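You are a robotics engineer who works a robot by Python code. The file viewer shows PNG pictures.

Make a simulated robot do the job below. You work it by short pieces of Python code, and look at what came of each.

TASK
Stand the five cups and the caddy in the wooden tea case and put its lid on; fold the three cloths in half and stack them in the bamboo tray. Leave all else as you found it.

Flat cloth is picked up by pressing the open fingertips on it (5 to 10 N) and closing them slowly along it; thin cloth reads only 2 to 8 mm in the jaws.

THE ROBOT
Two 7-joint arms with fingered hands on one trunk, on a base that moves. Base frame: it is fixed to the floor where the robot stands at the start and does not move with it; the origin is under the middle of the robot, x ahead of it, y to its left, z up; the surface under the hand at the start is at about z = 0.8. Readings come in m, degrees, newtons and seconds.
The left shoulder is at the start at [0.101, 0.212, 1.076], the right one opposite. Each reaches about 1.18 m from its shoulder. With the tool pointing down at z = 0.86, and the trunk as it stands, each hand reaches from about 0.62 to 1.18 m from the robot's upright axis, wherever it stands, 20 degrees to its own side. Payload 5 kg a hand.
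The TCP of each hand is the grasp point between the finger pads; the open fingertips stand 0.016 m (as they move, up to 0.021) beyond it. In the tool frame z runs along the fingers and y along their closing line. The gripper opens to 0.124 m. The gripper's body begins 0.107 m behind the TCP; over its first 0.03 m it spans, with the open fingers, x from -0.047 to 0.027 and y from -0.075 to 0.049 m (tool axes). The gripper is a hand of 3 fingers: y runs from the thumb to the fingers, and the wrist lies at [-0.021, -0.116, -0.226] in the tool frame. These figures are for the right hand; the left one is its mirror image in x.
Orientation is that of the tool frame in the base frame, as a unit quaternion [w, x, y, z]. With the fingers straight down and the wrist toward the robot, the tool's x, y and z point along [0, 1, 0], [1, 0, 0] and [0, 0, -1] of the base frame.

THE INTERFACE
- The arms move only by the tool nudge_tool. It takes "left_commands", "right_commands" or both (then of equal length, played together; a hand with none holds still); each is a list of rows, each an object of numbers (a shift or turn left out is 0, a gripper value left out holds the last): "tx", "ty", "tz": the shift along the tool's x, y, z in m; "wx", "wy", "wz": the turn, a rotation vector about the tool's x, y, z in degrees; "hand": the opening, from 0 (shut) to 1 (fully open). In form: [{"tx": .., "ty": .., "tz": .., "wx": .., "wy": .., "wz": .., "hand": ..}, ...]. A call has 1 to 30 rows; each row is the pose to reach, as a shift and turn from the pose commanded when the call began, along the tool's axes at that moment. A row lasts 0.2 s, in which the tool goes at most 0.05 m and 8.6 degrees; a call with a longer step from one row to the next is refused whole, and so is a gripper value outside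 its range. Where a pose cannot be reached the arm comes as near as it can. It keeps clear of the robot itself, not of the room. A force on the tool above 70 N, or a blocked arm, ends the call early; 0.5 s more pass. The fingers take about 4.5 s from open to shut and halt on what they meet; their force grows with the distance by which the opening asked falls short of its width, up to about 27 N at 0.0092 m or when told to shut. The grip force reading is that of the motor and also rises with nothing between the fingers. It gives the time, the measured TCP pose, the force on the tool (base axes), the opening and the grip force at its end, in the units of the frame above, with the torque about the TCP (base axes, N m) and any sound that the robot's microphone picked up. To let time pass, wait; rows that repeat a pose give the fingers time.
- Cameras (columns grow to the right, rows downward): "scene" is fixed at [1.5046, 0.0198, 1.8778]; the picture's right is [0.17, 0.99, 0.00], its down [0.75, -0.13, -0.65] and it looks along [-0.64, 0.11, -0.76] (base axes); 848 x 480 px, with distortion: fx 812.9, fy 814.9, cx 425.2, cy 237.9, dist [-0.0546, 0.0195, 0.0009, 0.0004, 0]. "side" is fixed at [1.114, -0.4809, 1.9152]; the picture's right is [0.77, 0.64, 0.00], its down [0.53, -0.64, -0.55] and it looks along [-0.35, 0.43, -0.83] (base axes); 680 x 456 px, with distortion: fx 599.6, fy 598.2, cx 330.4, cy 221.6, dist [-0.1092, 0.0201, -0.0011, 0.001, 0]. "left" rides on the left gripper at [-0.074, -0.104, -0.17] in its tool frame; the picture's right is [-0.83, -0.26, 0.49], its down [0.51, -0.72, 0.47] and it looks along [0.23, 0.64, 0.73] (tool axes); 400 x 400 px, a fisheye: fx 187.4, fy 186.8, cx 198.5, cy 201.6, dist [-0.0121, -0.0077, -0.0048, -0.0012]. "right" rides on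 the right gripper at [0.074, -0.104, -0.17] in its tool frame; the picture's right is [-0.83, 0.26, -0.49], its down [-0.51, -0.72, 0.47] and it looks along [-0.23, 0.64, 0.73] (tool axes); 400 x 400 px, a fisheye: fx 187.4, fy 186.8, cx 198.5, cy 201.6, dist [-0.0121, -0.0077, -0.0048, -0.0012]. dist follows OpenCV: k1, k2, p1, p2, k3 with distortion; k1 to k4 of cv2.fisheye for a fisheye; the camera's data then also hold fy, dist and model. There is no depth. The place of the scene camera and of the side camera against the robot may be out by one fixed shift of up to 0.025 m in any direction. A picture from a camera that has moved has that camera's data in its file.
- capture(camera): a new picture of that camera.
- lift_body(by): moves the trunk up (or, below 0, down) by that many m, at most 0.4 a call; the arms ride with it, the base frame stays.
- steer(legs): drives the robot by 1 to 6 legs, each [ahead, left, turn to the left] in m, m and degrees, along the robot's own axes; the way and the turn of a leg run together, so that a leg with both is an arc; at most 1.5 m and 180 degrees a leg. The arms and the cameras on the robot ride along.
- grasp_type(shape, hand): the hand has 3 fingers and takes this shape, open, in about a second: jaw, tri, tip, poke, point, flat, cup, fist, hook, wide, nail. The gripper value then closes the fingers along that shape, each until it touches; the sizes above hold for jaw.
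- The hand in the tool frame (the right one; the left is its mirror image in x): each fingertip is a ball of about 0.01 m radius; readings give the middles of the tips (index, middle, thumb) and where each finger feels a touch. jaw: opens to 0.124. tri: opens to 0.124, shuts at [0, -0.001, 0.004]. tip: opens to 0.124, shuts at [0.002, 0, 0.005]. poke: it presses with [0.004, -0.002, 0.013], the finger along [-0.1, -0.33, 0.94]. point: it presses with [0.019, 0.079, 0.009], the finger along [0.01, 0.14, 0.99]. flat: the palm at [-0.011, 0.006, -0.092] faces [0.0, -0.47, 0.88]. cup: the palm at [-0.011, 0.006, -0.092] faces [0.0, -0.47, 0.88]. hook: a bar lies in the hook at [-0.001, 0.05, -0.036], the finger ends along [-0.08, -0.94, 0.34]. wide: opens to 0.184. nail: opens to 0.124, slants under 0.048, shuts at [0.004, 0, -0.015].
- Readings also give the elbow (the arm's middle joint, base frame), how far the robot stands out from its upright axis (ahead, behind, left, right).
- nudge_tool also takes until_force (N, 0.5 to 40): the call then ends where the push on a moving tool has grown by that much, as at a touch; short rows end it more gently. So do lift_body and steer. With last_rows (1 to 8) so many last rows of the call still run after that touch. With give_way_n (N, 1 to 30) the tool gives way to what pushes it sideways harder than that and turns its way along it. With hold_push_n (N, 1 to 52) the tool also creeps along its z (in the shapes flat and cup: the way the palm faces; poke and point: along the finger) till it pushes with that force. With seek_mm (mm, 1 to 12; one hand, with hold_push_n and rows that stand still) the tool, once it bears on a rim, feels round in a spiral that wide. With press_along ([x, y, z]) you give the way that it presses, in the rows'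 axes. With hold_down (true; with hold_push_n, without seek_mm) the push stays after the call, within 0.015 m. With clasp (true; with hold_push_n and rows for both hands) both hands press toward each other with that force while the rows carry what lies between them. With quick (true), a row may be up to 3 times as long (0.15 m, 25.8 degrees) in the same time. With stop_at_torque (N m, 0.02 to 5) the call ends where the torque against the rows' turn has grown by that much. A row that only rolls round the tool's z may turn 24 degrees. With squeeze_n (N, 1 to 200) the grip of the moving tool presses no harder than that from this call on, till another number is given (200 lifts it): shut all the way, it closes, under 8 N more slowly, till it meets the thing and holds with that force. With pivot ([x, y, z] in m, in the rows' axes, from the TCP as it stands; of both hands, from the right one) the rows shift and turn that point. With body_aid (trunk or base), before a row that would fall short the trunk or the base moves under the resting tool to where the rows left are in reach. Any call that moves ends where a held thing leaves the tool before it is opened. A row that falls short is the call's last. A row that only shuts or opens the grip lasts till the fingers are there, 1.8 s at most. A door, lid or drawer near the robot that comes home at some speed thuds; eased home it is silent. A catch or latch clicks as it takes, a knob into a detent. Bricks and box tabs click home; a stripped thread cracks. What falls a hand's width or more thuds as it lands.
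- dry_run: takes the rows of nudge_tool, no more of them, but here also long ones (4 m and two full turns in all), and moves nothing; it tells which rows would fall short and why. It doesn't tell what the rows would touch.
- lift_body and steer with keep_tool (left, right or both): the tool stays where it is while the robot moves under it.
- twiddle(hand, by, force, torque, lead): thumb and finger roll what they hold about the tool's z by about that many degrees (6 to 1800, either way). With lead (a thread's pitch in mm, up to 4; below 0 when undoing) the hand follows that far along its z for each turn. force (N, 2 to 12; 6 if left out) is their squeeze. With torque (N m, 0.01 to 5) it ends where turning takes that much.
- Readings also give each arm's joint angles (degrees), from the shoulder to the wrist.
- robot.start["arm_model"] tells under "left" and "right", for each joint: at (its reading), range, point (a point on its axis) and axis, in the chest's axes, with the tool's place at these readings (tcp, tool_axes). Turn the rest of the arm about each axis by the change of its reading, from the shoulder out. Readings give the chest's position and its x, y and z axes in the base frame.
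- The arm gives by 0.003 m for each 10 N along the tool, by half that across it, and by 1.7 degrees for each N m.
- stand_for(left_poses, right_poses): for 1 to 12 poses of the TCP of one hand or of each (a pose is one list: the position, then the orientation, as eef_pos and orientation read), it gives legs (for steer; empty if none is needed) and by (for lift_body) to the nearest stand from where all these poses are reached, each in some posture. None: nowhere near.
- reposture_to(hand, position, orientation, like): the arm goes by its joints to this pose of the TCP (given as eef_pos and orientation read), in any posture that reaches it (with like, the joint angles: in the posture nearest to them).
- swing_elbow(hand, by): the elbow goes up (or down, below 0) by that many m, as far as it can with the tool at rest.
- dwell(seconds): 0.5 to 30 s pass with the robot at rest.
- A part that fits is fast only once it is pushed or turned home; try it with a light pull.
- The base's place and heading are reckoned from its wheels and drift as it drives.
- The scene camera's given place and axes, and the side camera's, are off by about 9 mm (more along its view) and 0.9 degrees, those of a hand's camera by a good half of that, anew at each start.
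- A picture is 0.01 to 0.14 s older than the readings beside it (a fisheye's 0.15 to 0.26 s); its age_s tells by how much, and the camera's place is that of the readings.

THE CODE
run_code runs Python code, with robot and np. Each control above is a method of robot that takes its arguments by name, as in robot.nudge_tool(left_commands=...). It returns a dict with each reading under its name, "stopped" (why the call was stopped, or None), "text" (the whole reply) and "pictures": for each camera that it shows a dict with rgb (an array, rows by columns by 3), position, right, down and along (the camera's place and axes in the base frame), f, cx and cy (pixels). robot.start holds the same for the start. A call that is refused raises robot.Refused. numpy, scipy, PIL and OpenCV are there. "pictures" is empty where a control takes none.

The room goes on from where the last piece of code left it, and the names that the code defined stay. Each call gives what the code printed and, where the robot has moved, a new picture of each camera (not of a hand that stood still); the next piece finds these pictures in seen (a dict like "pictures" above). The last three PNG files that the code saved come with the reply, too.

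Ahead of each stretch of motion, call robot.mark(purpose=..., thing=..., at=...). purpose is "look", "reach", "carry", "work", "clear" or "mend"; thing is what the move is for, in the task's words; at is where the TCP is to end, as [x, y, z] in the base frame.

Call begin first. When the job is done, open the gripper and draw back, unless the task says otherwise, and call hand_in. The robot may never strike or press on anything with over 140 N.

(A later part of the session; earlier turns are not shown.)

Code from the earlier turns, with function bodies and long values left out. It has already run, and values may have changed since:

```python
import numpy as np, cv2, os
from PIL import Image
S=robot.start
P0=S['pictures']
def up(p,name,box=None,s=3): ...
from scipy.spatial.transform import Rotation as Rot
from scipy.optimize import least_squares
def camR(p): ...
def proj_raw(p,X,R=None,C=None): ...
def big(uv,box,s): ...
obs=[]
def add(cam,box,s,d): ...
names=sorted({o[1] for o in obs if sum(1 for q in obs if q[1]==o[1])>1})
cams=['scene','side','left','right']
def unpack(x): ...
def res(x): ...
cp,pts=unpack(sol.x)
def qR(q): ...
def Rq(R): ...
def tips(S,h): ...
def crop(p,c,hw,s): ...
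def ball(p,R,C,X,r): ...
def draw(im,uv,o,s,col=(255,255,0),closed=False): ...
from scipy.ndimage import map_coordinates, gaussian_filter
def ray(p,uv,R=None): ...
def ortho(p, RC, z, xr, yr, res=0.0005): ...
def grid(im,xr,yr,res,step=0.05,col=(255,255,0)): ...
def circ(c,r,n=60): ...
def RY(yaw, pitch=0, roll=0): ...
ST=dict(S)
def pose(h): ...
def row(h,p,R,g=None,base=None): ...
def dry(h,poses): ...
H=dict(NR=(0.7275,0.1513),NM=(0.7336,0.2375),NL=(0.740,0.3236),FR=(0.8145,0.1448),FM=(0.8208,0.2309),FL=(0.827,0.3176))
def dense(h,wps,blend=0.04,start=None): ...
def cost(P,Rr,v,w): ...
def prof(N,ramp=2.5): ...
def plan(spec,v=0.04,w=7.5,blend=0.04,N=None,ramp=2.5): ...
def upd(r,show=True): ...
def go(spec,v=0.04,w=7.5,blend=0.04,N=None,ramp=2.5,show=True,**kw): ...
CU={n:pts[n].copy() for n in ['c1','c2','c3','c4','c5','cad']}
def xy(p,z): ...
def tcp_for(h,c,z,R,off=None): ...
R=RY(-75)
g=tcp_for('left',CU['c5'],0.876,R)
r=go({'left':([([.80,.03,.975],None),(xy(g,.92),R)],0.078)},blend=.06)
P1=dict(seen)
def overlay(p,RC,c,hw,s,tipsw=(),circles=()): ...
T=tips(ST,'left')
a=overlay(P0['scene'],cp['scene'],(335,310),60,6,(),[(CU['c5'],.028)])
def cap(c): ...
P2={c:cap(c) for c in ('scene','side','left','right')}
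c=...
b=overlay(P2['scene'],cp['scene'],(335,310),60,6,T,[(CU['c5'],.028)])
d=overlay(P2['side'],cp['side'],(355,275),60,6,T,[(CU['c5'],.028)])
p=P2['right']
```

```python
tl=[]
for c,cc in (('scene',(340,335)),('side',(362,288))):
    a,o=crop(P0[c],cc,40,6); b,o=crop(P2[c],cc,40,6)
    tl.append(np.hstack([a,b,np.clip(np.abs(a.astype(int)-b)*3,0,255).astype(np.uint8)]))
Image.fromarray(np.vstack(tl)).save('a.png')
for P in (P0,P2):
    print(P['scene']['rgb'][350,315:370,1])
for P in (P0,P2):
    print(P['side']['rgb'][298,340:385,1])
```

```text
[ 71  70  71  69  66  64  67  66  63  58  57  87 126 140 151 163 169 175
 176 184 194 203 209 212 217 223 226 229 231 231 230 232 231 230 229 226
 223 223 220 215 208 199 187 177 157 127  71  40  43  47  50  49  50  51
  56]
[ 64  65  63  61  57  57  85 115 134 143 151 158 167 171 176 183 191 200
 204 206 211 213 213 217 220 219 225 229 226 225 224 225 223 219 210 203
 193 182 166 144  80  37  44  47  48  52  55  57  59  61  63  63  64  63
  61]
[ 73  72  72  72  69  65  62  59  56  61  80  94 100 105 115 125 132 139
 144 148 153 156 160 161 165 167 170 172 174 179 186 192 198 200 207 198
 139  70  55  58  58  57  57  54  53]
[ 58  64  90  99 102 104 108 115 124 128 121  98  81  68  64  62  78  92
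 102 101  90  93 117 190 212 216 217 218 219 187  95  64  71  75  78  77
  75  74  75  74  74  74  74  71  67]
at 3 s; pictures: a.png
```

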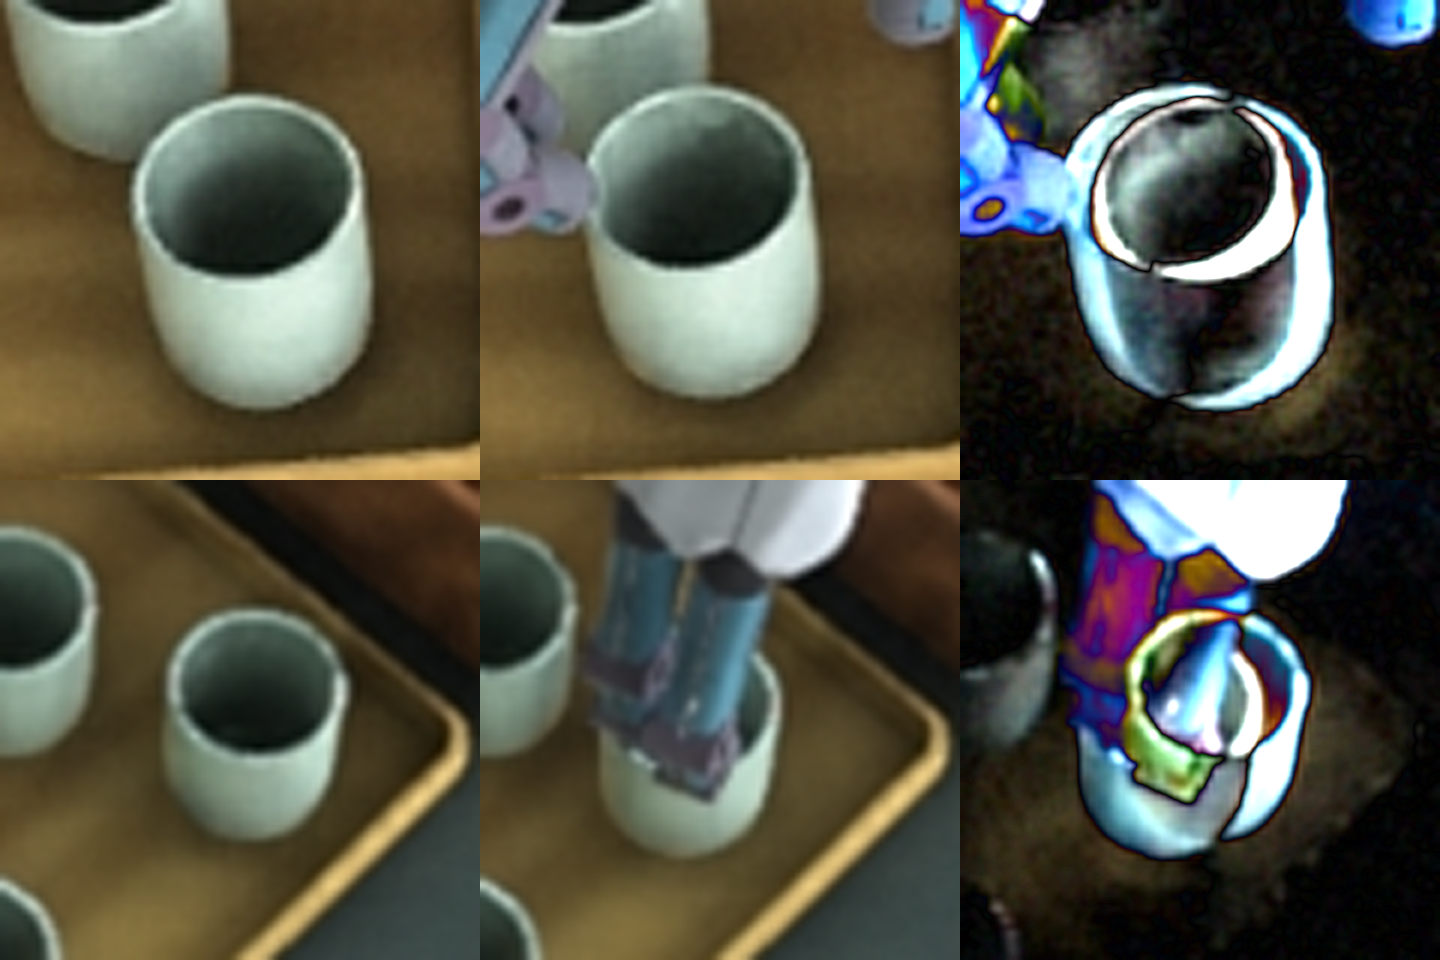

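```python
r=upd(robot.dwell(seconds=0.5))
P3={c:cap(c) for c in ('scene','side','left','right')}
b=overlay(P3['scene'],cp['scene'],(335,310),60,6,T,[(CU['c5'],.028)])
d=overlay(P3['side'],cp['side'],(355,275),60,6,T,[(CU['c5'],.028)])
Image.fromarray(np.hstack([b,d])).save('a.png')
p=P3['left']
Image.fromarray(overlay(p,(camR(p),p['position']),(230,250),150,4,T,[(CU[n],.028) for n in CU]+[(xy(H[n],.834),.03) for n in H])).save('b.png')
p=P3['right']
Image.fromarray(overlay(p,cp['right'],(90,170),90,6,T,[(CU[n],.028) for n in CU])).save('c.png')
```

```text
t 3.7 stopped: None
  left [0.8008, -0.0004, 0.9204] yaw -74.9 z [-0.001 -0.004 -1.   ] F [-0.1, 0.1, -0.2] w 0.0789 gf 0.1
  right [0.7491, -0.258, 0.9707] yaw 0.2 z [ 0.008  0.003 -1.   ] F [-0.2, -0.2, 0.1] w 0.1237 gf 0.0
   {'left_mean force': [-0.08, 0.04, -0.2], 'right_mean force': [-0.07, -0.07, 0.05]}
at 4 s; pictures: scene, side, a.png, b.png, c.png
```

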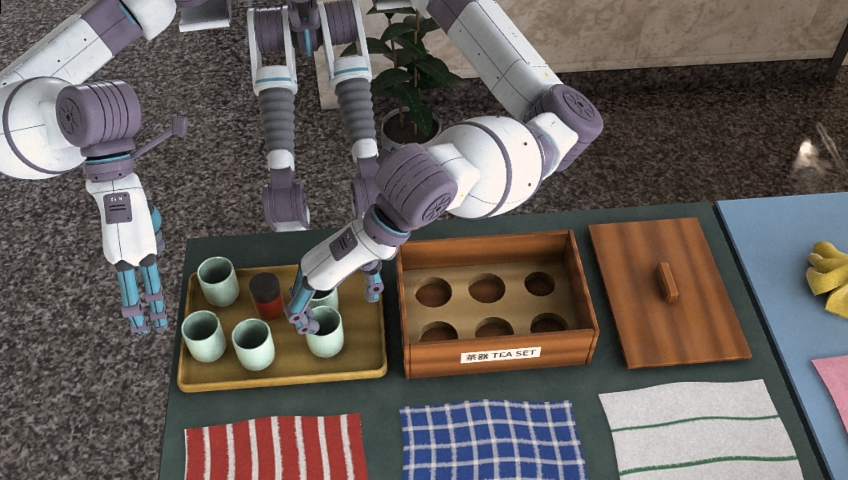

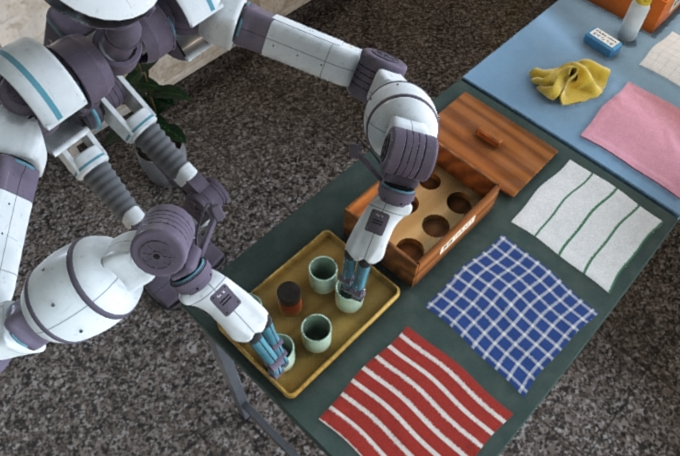

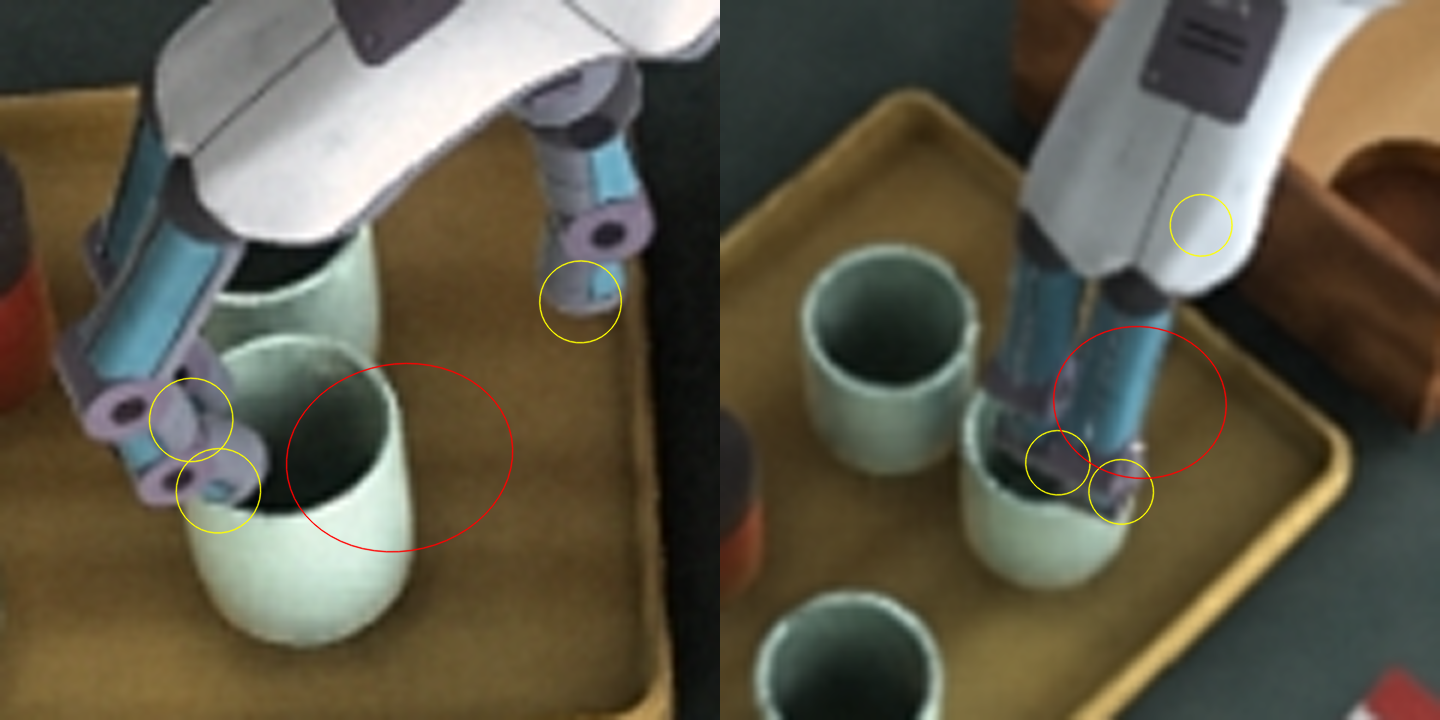

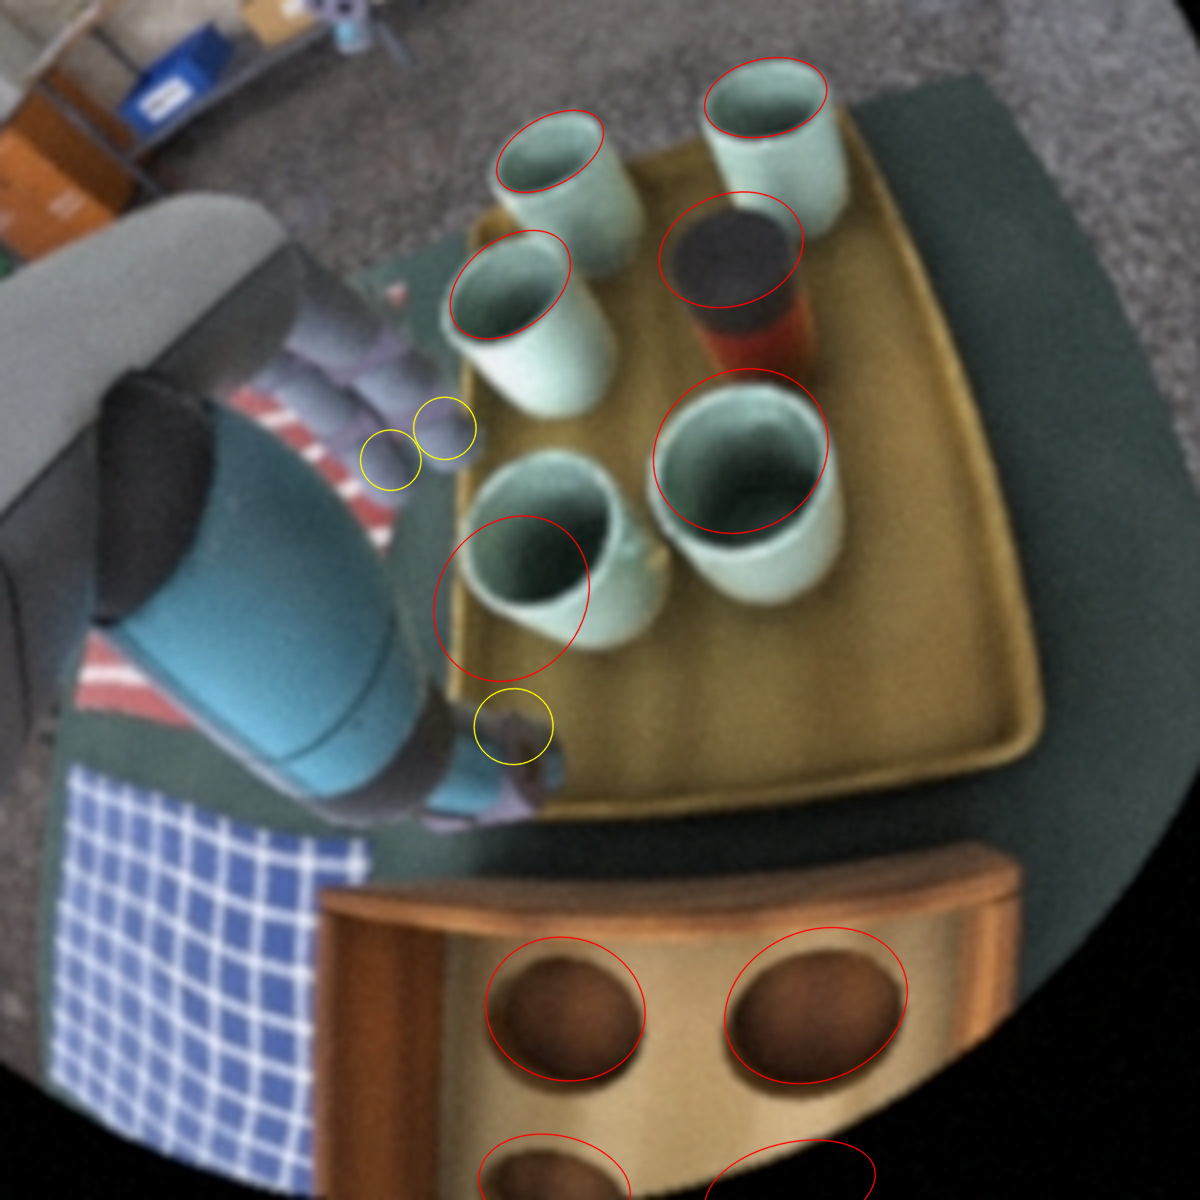

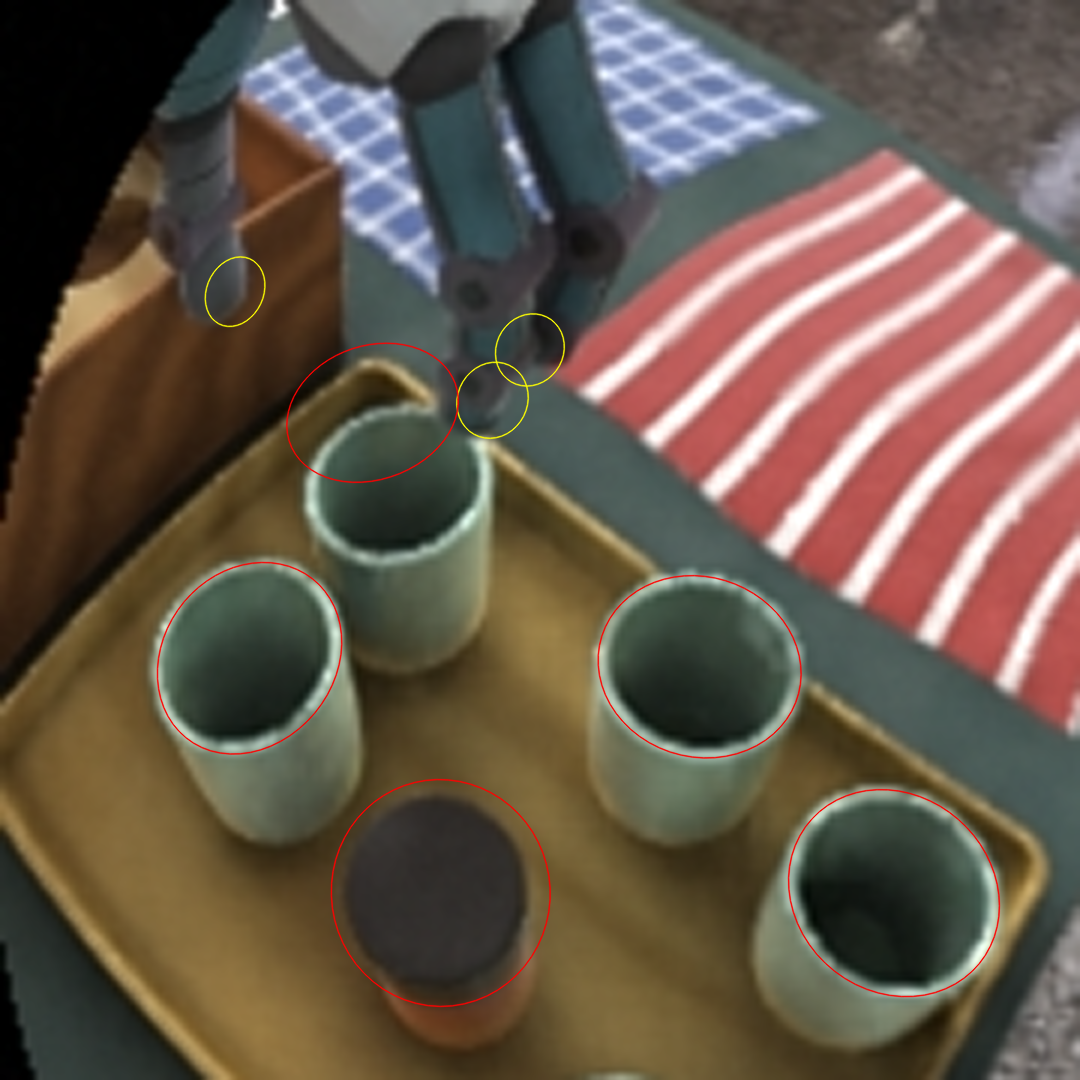

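```python
# general bundle: views = dict(name -> (cam, picture, tool pose or None))
VIEWS={'scene':('scene',P0['scene'],None),'side':('side',P0['side'],None)}
def toolpose(r,h): return np.array(r[h+'_eef_pos'],float),qR(r[h+'_orientation'])
VIEWS['left']=('left',P0['left'],'L0'); VIEWS['right']=('right',P0['right'],'R0'); VIEWS['left1']=('left',P3['left'],'L1')
TP={'L0':toolpose(S,'left'),'R0':toolpose(S,'right'),'L1':toolpose(ST,'left')}
add('left1',(80,100),4,dict(c1=(764,98),c2=(547,155),c3=(505,290),c4=(739,467),cad=(735,258),c5b=(538,528),hFR=(565,1024),hNR=(814,1023),tNR=(975,73),kFR=(322,890),bNR=(368,840),bFR=(72,765)))
add('right',(0,80),6,dict(c5b=(399,485)))
add('scene',(275,250),6,dict(c5b=(294,426)))
# fingertip sightings: (view, toolpose, point in tool frame, uv)
ft1=np.array(ST['left_fingertips']); ftL=np.array(S['left_fingertips']); ftR=np.array(S['right_fingertips'])
TOBS=[('scene','L1',ft1[2],big((583,275),(275,250),6)),('scene','L1',ft1[1],big((230,465),(275,250),6)),
      ('right','L1',ft1[2],big((212,292),(0,80),6)),('right','L1',ft1[0],big((470,395),(0,80),6)),
      ('left1','L1',ft1[0],big((448,440),(80,100),4)),('left1','L1',ft1[1],big((392,473),(80,100),4)),('left1','L1',ft1[2],big((525,755),(80,100),4))]
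def bundle(x0=None,tipw=2.0,verbose=True):
    global names,BA
    names=sorted({o[1] for o in obs if sum(1 for q in obs if q[1]==o[1])>1})
    tps=list(TP); nb=27+6*len(tps)
    def unp(x):
        te={t:(TP[t][0]+x[27+6*i:30+6*i],Rot.from_rotvec(x[30+6*i:33+6*i]).as_matrix()@TP[t][1]) for i,t in enumerate(tps)}
        out={}
        for vn,(c,p,t) in VIEWS.items():
            i=cams.index(c); v=x[6*i:6*i+6]
            if t is None:
                out[vn]=(camR(p)@Rot.from_rotvec(v[3:]).as_matrix().T,np.array(p['position'])+v[:3]+x[24:27])
            else:
                p0,R0=TP[t]; Rc=camR(p)@R0; Cc=R0.T@(np.array(p['position'])-p0)
                Rc=Rc@Rot.from_rotvec(v[3:]).as_matrix().T; Cc=Cc+v[:3]
                out[vn]=(Rc@te[t][1].T,te[t][0]+te[t][1]@Cc)
        return out,{n:x[nb+3*i:nb+3+3*i] for i,n in enumerate(names)},te
    byv={vn:[(n,uv) for c,n,uv in obs if c==vn and n in names] for vn in VIEWS}
    def res(x):
        c_,pt,te=unp(x); r=[]
        for vn,l in byv.items():
            if l: r+=list(((proj_raw(VIEWS[vn][1],[pt[n] for n,_ in l],*c_[vn])-np.array([u for _,u in l]))/0.6).ravel())
        for vn,t,X,uv in TOBS: r+=list((proj_raw(VIEWS[vn][1],te[t][0]+te[t][1]@X,*c_[vn])[0]-uv)/tipw)
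        for i,c in enumerate(cams):
            v=x[6*i:6*i+6]; r+=list(v[:3]/(0.006 if i<2 else 0.003)); r+=list(v[3:]/np.radians(0.6 if i<2 else 0.35))
        r+=list(x[24:27]/0.012)
        for i in range(len(tps)): r+=list(x[27+6*i:30+6*i]/0.002)+list(x[30+6*i:33+6*i]/np.radians(0.3))
        for grp,sg in (([n for n in names if n[0] in 'rbwt']+['kbFR'],.0015),([n for n in names if n[0]=='c' and n[1]!='a'],.0005),(['kNR','kNL','kFL','kFR'],.0005),([n for n in names if n[0]=='h'],.0005),([n for n in names if n[0]=='l'],.001)):
            z=np.array([pt[n][2] for n in grp]); r+=list((z-z.mean())/sg)
        return np.array(r)
    x=np.concatenate([np.zeros(nb)]+[pts.get(n,[0.8,0.0,0.85]) for n in names])
    s=least_squares(res,x,loss='soft_l1',x_scale='jac')
    c_,pt,te=unp(s.x); BA=s.x
    if verbose:
        print(np.round(s.x[:24].reshape(4,6)*[1000,1000,1000,57.3,57.3,57.3],2),s.x[24:27].round(4))
        for i,t in enumerate(tps): print(t,np.round(s.x[27+6*i:33+6*i]*[1000,1000,1000,57.3,57.3,57.3],2))
        for vn,l in byv.items():
            if l: print(vn,'rms',np.sqrt(((proj_raw(VIEWS[vn][1],[pt[n] for n,_ in l],*c_[vn])-np.array([u for _,u in l]))**2).mean()).round(2))
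        for vn,t,X,uv in TOBS: print('tip',vn,t,(proj_raw(VIEWS[vn][1],te[t][0]+te[t][1]@X,*c_[vn])[0]-uv).round(1))
    return c_,pt,te
cp,pts,te=bundle()
for n in names:
    if n[0] in 'chkt': print(n,pts[n].round(4))
```

```text
[[ 2.26 -4.8   7.8  -0.3  -0.1   0.07]
 [-3.14  3.76 -4.01  0.78  0.01  0.46]
 [ 1.76  9.36  2.12  0.25  0.06  0.16]
 [-3.11 -0.01  0.54  0.7  -0.24 -0.11]] [-0.0027 -0.0023  0.0065]
L0 [ 0.32  0.47 -0.07  0.17  0.23 -0.03]
R0 [ 0.   -1.09 -0.24 -0.09  0.32  0.12]
L1 [-0.24  0.59  0.15 -0.02  0.14 -0.05]
scene rms 0.39
side rms 0.41
left rms 0.41
right rms 0.31
left1 rms 0.32
tip scene L1 [0.  0.4]
tip scene L1 [-0.9  0.1]
tip right L1 [ 1.3 -0.1]
tip right L1 [0.9 0.6]
tip left1 L1 [0.3 0.4]
tip left1 L1 [0.4 0.4]
tip left1 L1 [-0.2 -0.6]
c1 [ 0.668  -0.1895  0.8813]
c2 [ 0.7707 -0.2118  0.8812]
c3 [ 0.7984 -0.1366  0.8811]
c4 [ 0.7255 -0.0311  0.8811]
c5 [ 0.8076 -0.0025  0.8813]
c5b [ 0.7936 -0.0291  0.8811]
cad [ 0.7076 -0.1138  0.8776]
hFL [0.8325 0.3179 0.8303]
hFM [0.8261 0.2307 0.8303]
hFR [0.8185 0.1436 0.8303]
hNL [0.745  0.3242 0.8303]
hNM [0.7384 0.2376 0.8303]
hNR [0.7322 0.1507 0.8303]
kFL [0.8898 0.3687 0.8969]
kFR [0.8683 0.0862 0.8972]
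kNL [0.6955 0.3842 0.8968]
kNR [0.6728 0.0997 0.8969]
kbFR [0.8699 0.0848 0.808 ]
tNR [ 0.5277 -0.2516  0.8066]
at 4 s; pictures: none, as the robot has not moved
```

```python
CU={n:pts[n].copy() for n in ['c1','c2','c3','c4','cad']}; CU['c5']=pts['c5b'].copy()
H={n:pts['h'+n][:2].copy() for n in H}
R=RY(-77); g=tcp_for('left',CU['c5'],0.873,R)
robot.mark(purpose='reach',thing='cup',at=g.tolist())
r=go({'left':([(xy(g,.910),R),(g,R)],0.076)},v=0.018,blend=.015)
P4={c:cap(c) for c in ('scene','side','left','right')}
T=tips(ST,'left')
b=overlay(P4['scene'],cp['scene'],(330,315),60,6,T,[(CU['c5'],.028)])
d=overlay(P4['right'],cp['right'],(70,150),60,6,T,[(CU['c5'],.028)])
Image.fromarray(np.hstack([b,d])).save('a.png')
```

```text
t 5.3 stopped: None
  left [0.791, -0.0286, 0.8729] yaw -76.9 z [ 0.002  0.    -1.   ] F [0.0, 0.2, 0.0] w 0.0766 gf 0.1
  right [0.7491, -0.258, 0.9707] yaw 0.2 z [ 0.008  0.003 -1.   ] F [-0.1, -0.1, 0.0] w 0.1237 gf 0.2
   {"left joints allow a turn about the tool's z of": [150.0, -190.0]}
at 5 s; pictures: scene, left, side, a.png
```

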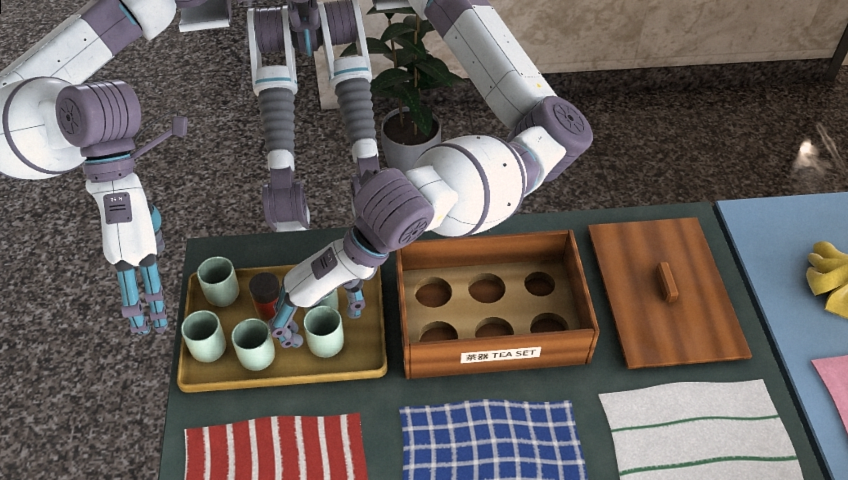

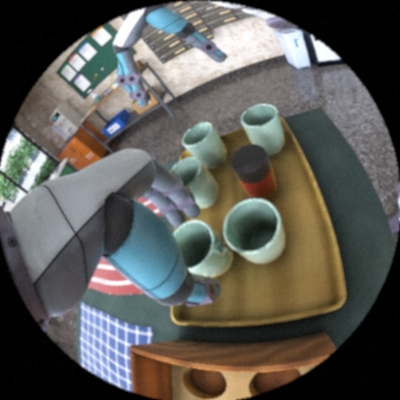

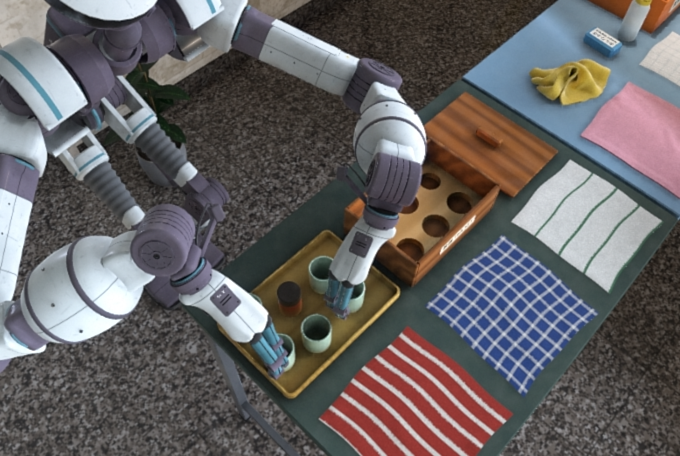

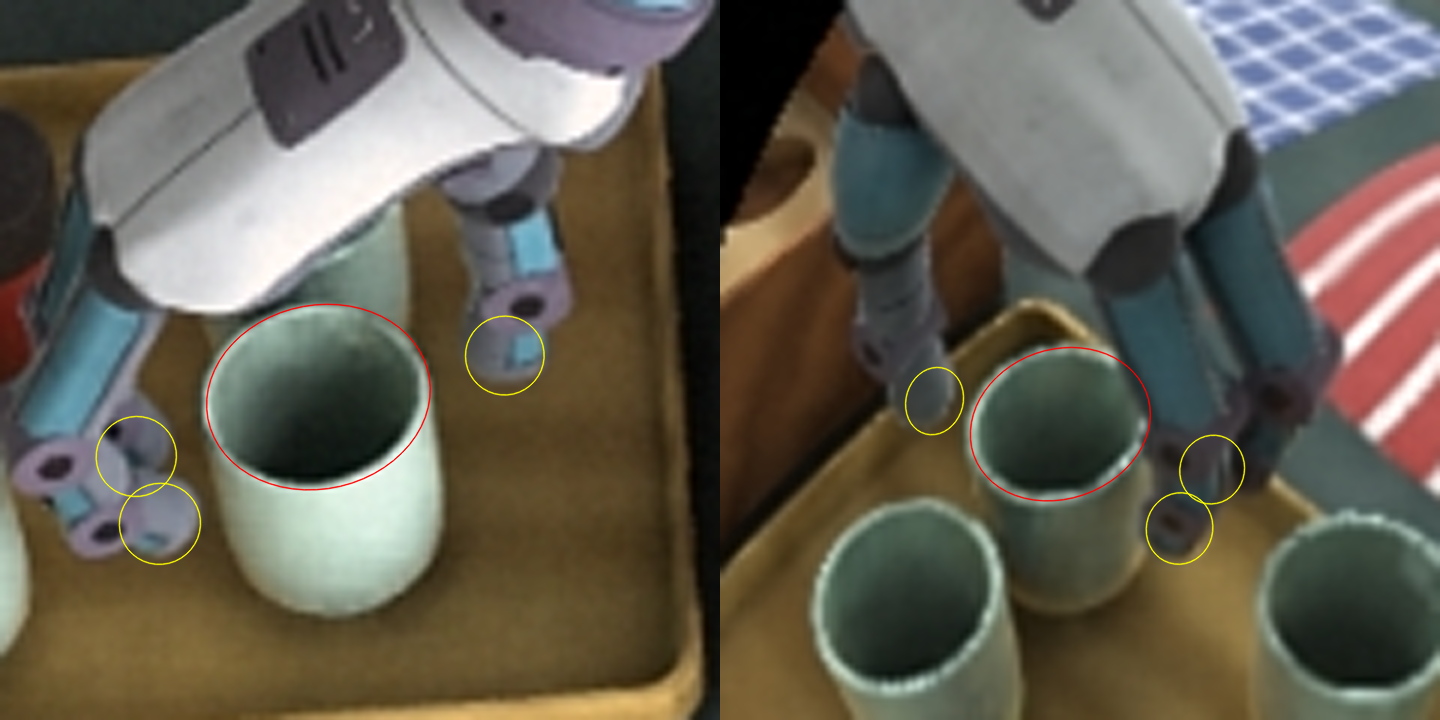

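```python
def grip(h,g,n=1,**kw):
    return upd(robot.nudge_tool(**{h+'_commands':[dict(hand=g/0.124)]*n},**kw))
r=grip('left',0.0,squeeze_n=12)
print(r['text'])
def inhand(h):
    t=np.array(ST[h+'_fingertips'])[:,:2]
    A=2*(t[1:]-t[0]); b=(t[1:]**2).sum(1)-(t[0]**2).sum(); c=np.linalg.solve(A,b)
    return c,np.linalg.norm(t[0]-c)
print(inhand('left'))
for h,n,ys in [('left','FR',(-140,-225)),('left','FR',(-140,-215)),('left','FR',(20,128)),('right','FR',(-110,-229)),('left','FL',(-100,-139))]:
    r=dry(h,[([*H[n],0.98],RY(ys[0])),([*H[n],0.98],RY(ys[1])),([*H[n],0.877],RY(ys[1]))])
    print(h,n,ys,r['text'].split('\n')[0])
```

```text
t 7.2 stopped: None
  left [0.791, -0.0285, 0.8727] yaw -76.9 z [ 0.002  0.    -1.   ] F [-0.1, 0.1, 0.2] w 0.0495 gf 12.2
  right [0.7491, -0.258, 0.9707] yaw 0.2 z [ 0.008  0.003 -1.   ] F [-0.1, -0.2, 0.1] w 0.1237 gf 0.1
   {'left_mean force': [0.06, 0.06, 0.11], 'left_touch': [[-0.0057, 0.0271, 0.005], [0.0117, 0.0265, 0.005], [0.0004, -0.0288, 0.0034]], 'right_mean force': [-0.08, -0.03, 0.1], "left joints allow a turn about the tool's z of": [150.0, -190.0]}
t: 7.2
left_eef_pos: [0.791, -0.0285, 0.8727]
left_orientation: [0.0, 0.993, 0.114, 0.001]
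left_force: [-0.1, 0.1, 0.2]
left_mean force: [0.06, 0.06, 0.11]
left_torque: [-0.01, 0.0, 0.01]
left_grip_width: 0.0495
left_grasp_force: 12.2
left_shape: jaw
left_fingertips: [[-0.0097, 0.0327, 0.0046], [0.0153, 0.0341, 0.0047], [0.0001, -0.0368, 0.003]]
left_touch: [[-0.0057, 0.0271, 0.005], [0.0117, 0.0265, 0.005], [0.0004, -0.0288, 0.0034]]
left_joint angles: [103.6, 25.9, -53.0, 91.2, 81.7, -80.7, -21.5]
left_elbow: [0.5169, 0.395, 0.923]
right_eef_pos: [0.7491, -0.258, 0.9707]
right_orientation: [0.002, 0.706, 0.708, 0.004]
right_force: [-0.1, -0.2, 0.1]
right_mean force: [-0.08, -0.03, 0.1]
right_torque: [0.03, -0.01, 0.02]
right_grip_width: 0.1237
right_grasp_force: 0.1
right_shape: jaw
right_fingertips: [[0.0087, 0.0701, 0.0042], [-0.0158, 0.0719, 0.005], [-0.0001, -0.0723, 0.0023]]
right_joint angles: [103.0, 53.6, -44.2, 116.2, -122.0, 95.4, -133.2]
right_elbow: [0.3899, -0.582, 0.9791]
left joints allow a turn about the tool's z of: [150.0, -190.0]
trunk travel left (down, up): [-0.265, 0.299]
robot x, y, heading: [-0.0029, 0.0012, 0.0]
stands out: [0.85, 0.3, 0.49, 0.68]
chest position: [0.0849, -0.0001, 1.089]
chest axes: [[0.8026, 0.0, -0.5965], [0.0, 1.0, 0.0], [0.5965, 0.0, 0.8026]]
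(array([ 0.0047101 , -0.00070901]), np.float64(0.036384239005275675))
left FR (-140, -225) left hand would fall short: row 2, 3 (row 2: joint 6, 7 at its end (1 is at the shoulder); short by 0.002 m and 18.0 degrees; another posture of the arm reaches the last pose; with body_aid the robot looks for a place from which the rows are in reach)
left FR (-140, -215) left hand would fall short: row 2, 3 (row 2: joint 6, 7 at its end (1 is at the shoulder); short by 0.001 m and 8.0 degrees; another posture of the arm reaches the last pose; with body_aid the robot looks for a place from which the rows are in reach)
left FR (20, 128) left hand would fall short: row 2, 3 (row 2: joint 6, 7 at its end (1 is at the shoulder); short by 0.001 m and 25.0 degrees; another posture of the arm reaches the last pose; with body_aid the robot looks for a place from which the rows are in reach)
right FR (-110, -229) right hand would fall short: row 1, 2, 3 (row 1: the arm would meet the other arm; short by 0.174 m and 47.0 degrees; the last pose is in reach with the trunk moved by -0.2 m; with body_aid the robot looks for a place from which the rows are in reach)
left FL (-100, -139) every row is in reach
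at 7 s; pictures: scene, left, side
```

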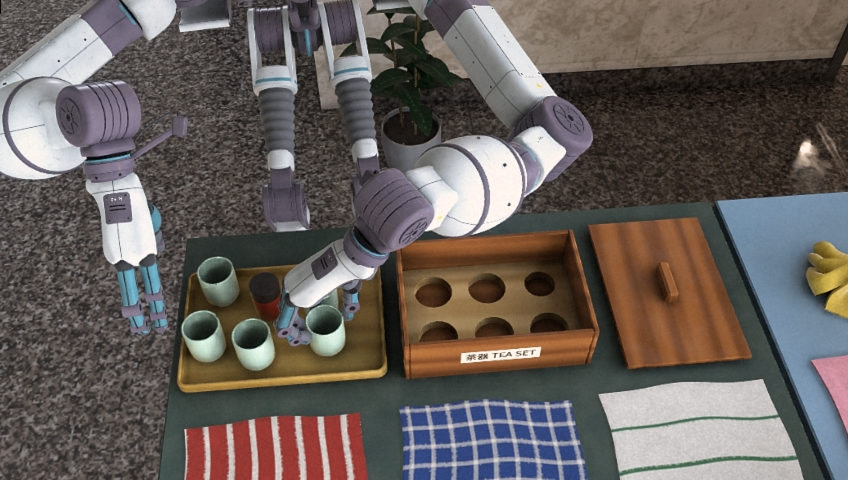

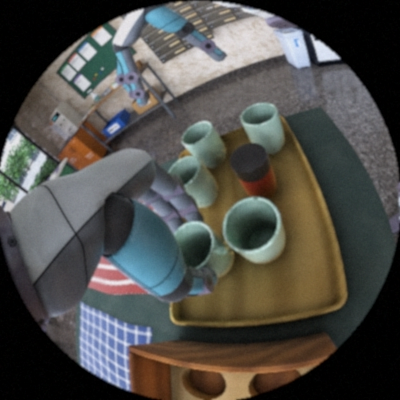

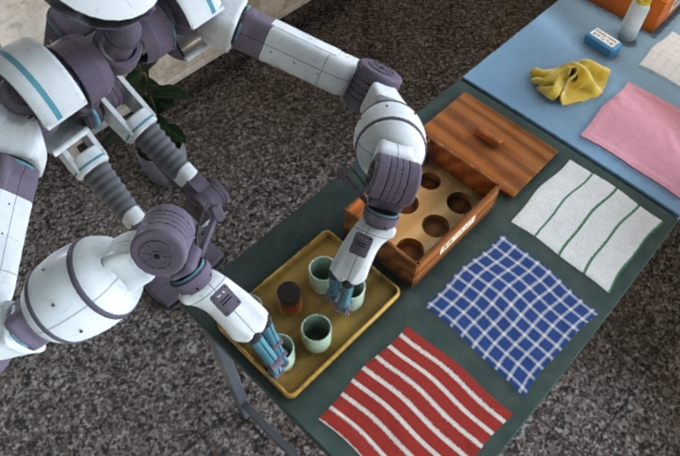

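```python
def inhand(h):
    t=np.array(ST[h+'_touch'])[:,:2]
    A=2*(t[1:]-t[0]); b=(t[1:]**2).sum(1)-(t[0]**2).sum(); c=np.linalg.solve(A,b)
    return c,np.linalg.norm(t[0]-c)
c,rr=inhand('left'); print(c,rr)
OFF=[c[0],c[1],0]
p0,R0=pose('left'); R=RY(-139); g=tcp_for('left',H['FL'],0.876,R,OFF)
robot.mark(purpose='carry',thing='cup',at=g.tolist())
r=go({'left':([(xy(p0,.992),RY(-80)),(xy(g,.992),R),(xy(g,.906),R)],None)},v=0.036,blend=.04)
def handcam(h,p=None):
    p=p or cap(h); i=cams.index(h); v=BA[6*i:6*i+6]; p0,R0=pose(h)
    Rc=camR(p)@R0; Cc=R0.T@(np.array(p['position'])-p0)
    Rc=Rc@Rot.from_rotvec(v[3:]).as_matrix().T; Cc=Cc+v[:3]
    return p,(Rc@R0.T,p0+R0@Cc)
def check(h,circles,center,name='a.png',extra=None):
    T=tips(ST,h); tl=[]
    for c in ('scene','side'):
        p=cap(c); uv=proj_raw(p,center,*cp[c])[0]
        tl.append(overlay(p,cp[c],uv,50,7,T,circles))
    p,RC=handcam(h); uv=proj_raw(p,center,*RC)[0]
    tl.append(overlay(p,RC,uv,70,5,T,circles))
    o='right' if h=='left' else 'left'
    p,RC=handcam(o); uv=np.clip(proj_raw(p,center,*RC)[0],50,350)
    tl.append(overlay(p,RC,uv,50,7,T,circles))
    Image.fromarray(np.vstack([np.hstack(tl[:2]),np.hstack(tl[2:])])).save(name)
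p0,R0=pose('left'); cc=p0+R0@OFF+[0,0,0.0084]
check('left',[(cc,.028)]+[(xy(H[n],.8303),.030) for n in H],cc-[0,0,.03])
```

```text
[ 0.00206429 -0.00033556] 0.02851305294016004
t 11.1 stopped: None
  left [0.8313, 0.3195, 0.907] yaw -139.0 z [-0.001  0.003 -1.   ] F [0.0, 0.1, -1.0] w 0.0488 gf 11.9
  right [0.7492, -0.2579, 0.9706] yaw 0.2 z [ 0.008  0.003 -1.   ] F [0.0, 0.1, 0.1] w 0.1237 gf 0.0
   {'left_touch': [[-0.005, 0.0269, 0.0054], [0.012, 0.0267, 0.0054], [0.0011, -0.0279, 0.0033]], "left joints allow a turn about the tool's z of": [50.0, -290.0]}
at 11 s; pictures: scene, left, side, a.png
```

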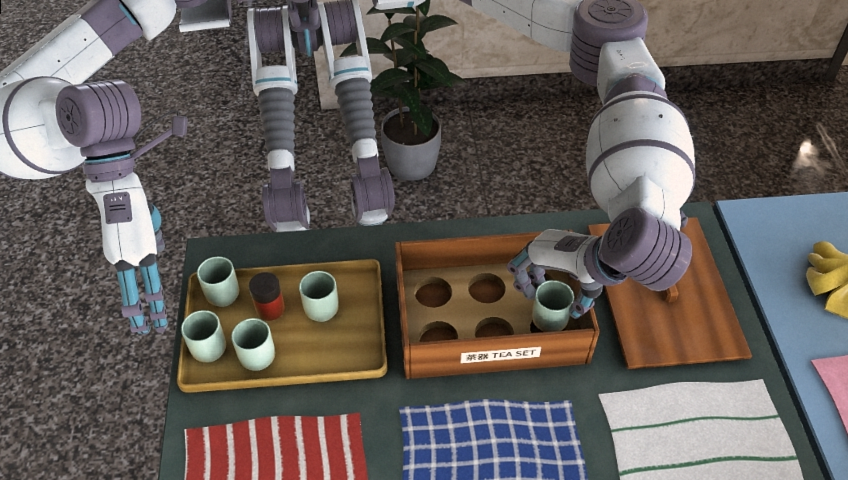

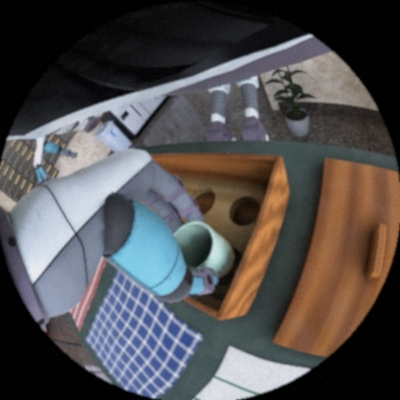

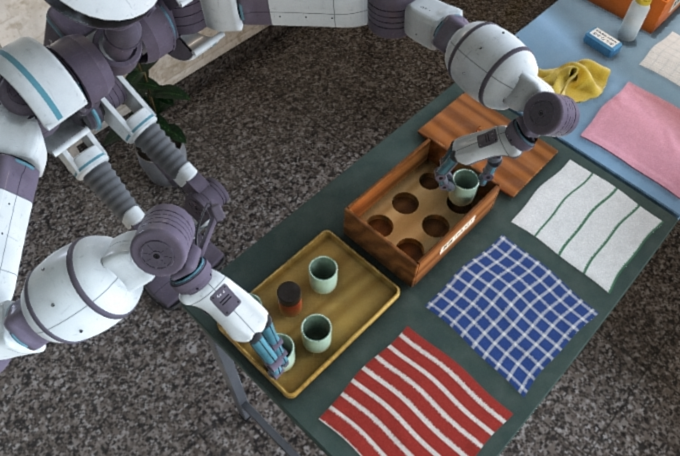

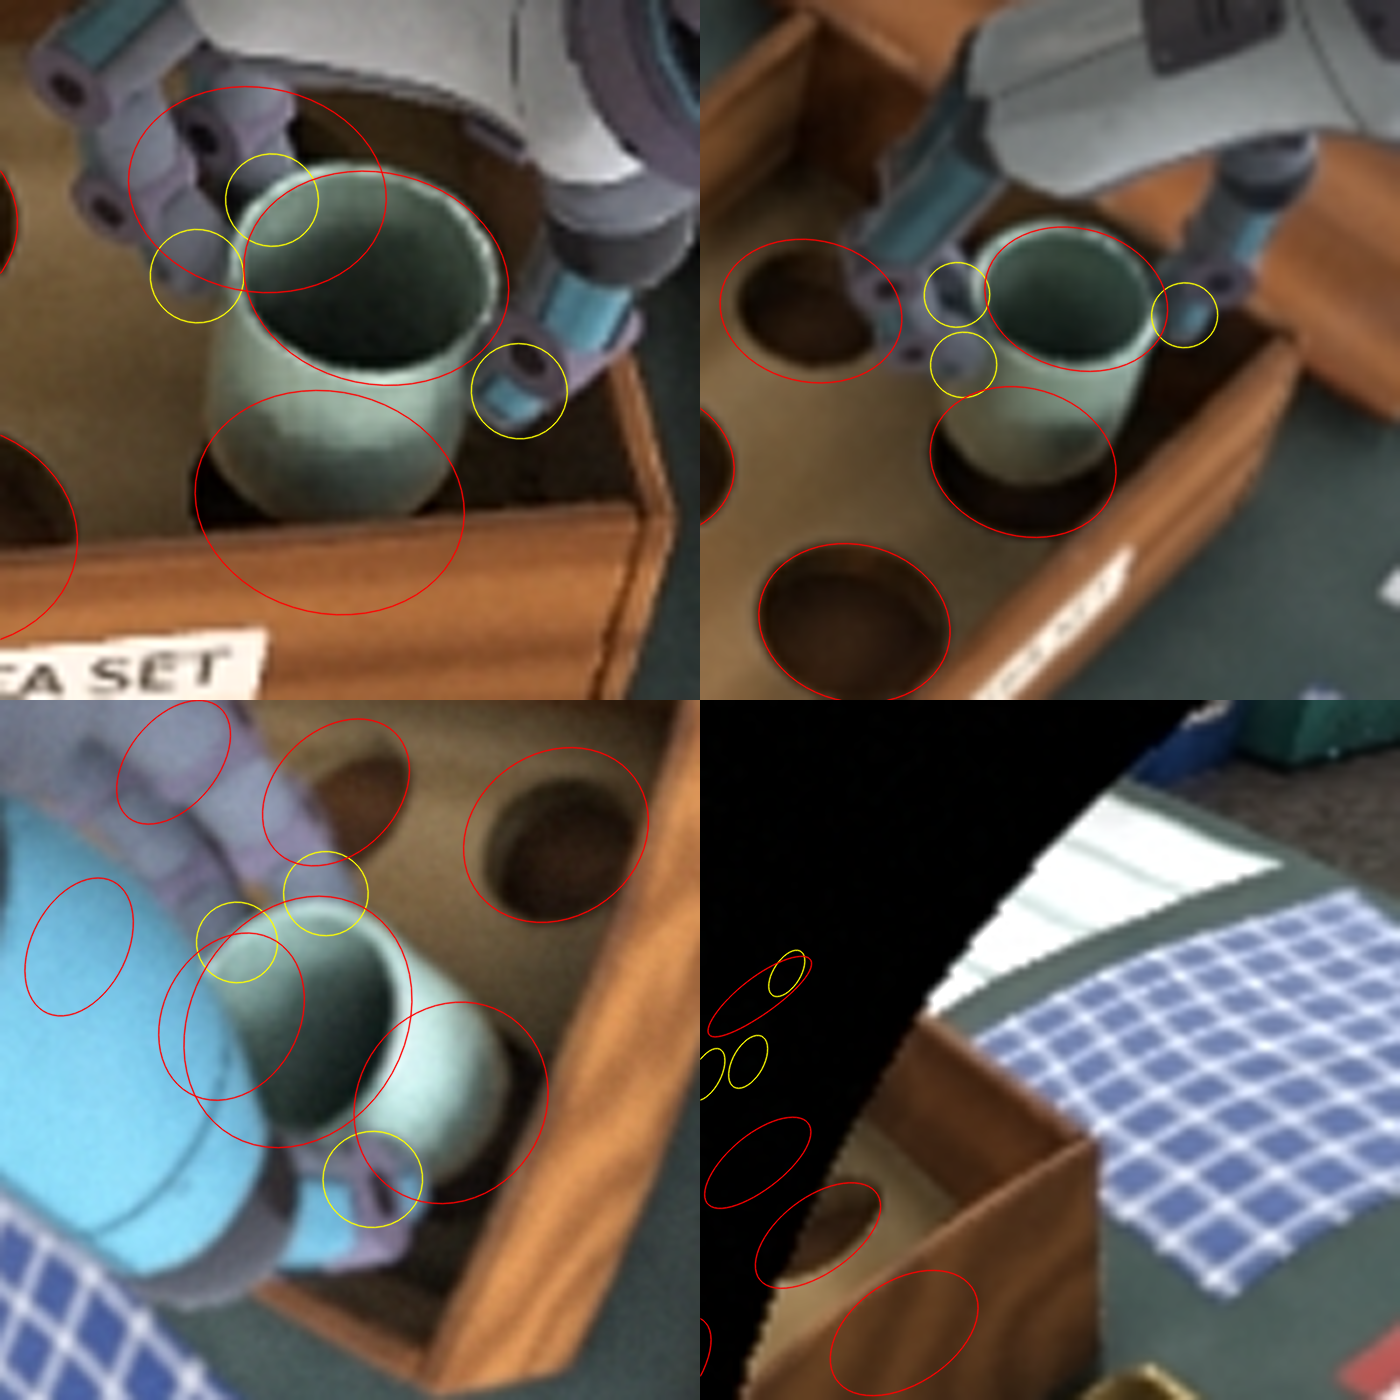

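```python
from scipy.optimize import minimize
def gray(p): return gaussian_filter(p['rgb'].astype(float).mean(2),0.4)
def samp(G,uv): return map_coordinates(G,[uv[:,1],uv[:,0]],order=3,prefilter=False,mode='nearest')
from scipy.ndimage import spline_filter
def fit_rim(views,c0,r=0.0268,d=0.003,fixz=False,rng=0.006):
    Gs=[spline_filter(np.log(gray(p)+25)) for p,_ in views]
    def sc(c):
        s=0
        for (p,RC),G in zip(views,Gs):
            a,b,e=[samp(G,proj_raw(p,circ(c,q,72),*RC)) for q in (r-d,r,r+d)]
            s+=np.tanh((b-a)/.5).mean()+np.tanh((b-e)/.5).mean()
        return -s
    c0=np.array(c0,float); g=np.linspace(-rng,rng,7)
    best=min((c0+[a,b,0] for a in g for b in g),key=sc)
    f=(lambda x:sc(best+np.r_[x[:2],0]*1e-3)) if fixz else (lambda x:sc(best+x*1e-3))
    o=minimize(f,np.zeros(3),method='Nelder-Mead',options=dict(initial_simplex=np.r_[np.zeros((1,3)),np.eye(3)*1.5],xatol=.02,fatol=1e-5))
    x=o.x.copy()
    if fixz: x[2]=0
    return best+x*1e-3,-o.fun
V=[(cap(c),cp[c]) for c in ('scene','side')]
for n in ('c3','c4'):
    c,s=fit_rim(V,CU[n]); print(n,((c-CU[n])*1000).round(1),s)
c,s=fit_rim(V,cc); print('held',c.round(4),((c-cc)*1000).round(1),s,'to hole',((H['FL']-c[:2])*1000).round(1))
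for v in V:
    c1,s=fit_rim([v],cc,fixz=True); print(((c1-cc)*1000).round(1),s)
# holes: check by edge fit
def fit_hole(views,c0,r=0.030,d=0.0015):
    Gs=[spline_filter(np.log(gray(p)+15)) for p,_ in views]
    def sc(x):
        s=0; c=np.array(c0)+np.r_[x[:2],0]*1e-3; q=r+x[2]*1e-3
        for (p,RC),G in zip(views,Gs):
            a,e=[samp(G,proj_raw(p,circ(c,k,72),*RC)) for k in (q-d,q+d)]
            s+=np.tanh((e-a)/.3).mean()
        return -s
    o=minimize(sc,np.zeros(3),method='Nelder-Mead',options=dict(initial_simplex=np.r_[np.zeros((1,3)),np.eye(3)],xatol=.02,fatol=1e-5))
    return o.x,-o.fun
V0=[(P3[c],cp[c]) for c in ('scene','side')]
for n in H: print(n,[ (np.round(a,1),round(b,2)) for a,b in [fit_hole(vv,xy(H[n],.8303),.0245 if n=='NL' else .03) for vv in ([V0[0]],[(P0['side'],cp['side'])],[(P0['left'],cp['left'])])]])
```

```text
c3 [ 0.4 -0.5 -1.4] 2.316861035613896
c4 [ 0.2 -0.6 -0.7] 2.2671877568390775
held [0.8305 0.3161 0.9141] [-2.4 -2.  -1.2] 2.3271344116046953 to hole [2.  1.8]
[-1.2 -2.6  0. ] 1.3641171991822298
[-2.6 -2.4  0. ] 1.0592543955155143
NR [(array([ 0.6,  0.5, -0.3]), np.float64(0.81)), (array([-0.1,  1.1, -1.3]), np.float64(0.59)), (array([-1.7,  1.2, -1.5]), np.float64(0.92))]
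NM [(array([0.1, 0. , 0.4]), np.float64(0.88)), (array([ 0.1, -0.2, -0.6]), np.float64(0.95)), (array([-0.1,  1.2, -1.1]), np.float64(0.93))]
NL [(array([0. , 0.1, 0.3]), np.float64(0.98)), (array([ 0. ,  0.9, -0.6]), np.float64(0.93)), (array([-3.6, -5.3, -1. ]), np.float64(0.28))]
FR [(array([-3.2,  0.8, -2.6]), np.float64(0.57)), (array([-0.1, -0.5, -0.1]), np.float64(0.56)), (array([-2.9,  1.6, -3.3]), np.float64(0.81))]
FM [(array([ 1.1, -0.8,  0.9]), np.float64(0.67)), (array([-0.4, -0.4, -0.4]), np.float64(0.94)), (array([ 0.2,  1.8, -1.1]), np.float64(0.85))]
FL [(array([-2.1, -0.5, -0.9]), np.float64(0.58)), (array([-0.1, -0.2, -0.1]), np.float64(0.83)), (array([ 1.6,  1.1, -1.5]), np.float64(0.67))]
at 11 s; pictures: none, as the robot has not moved
```

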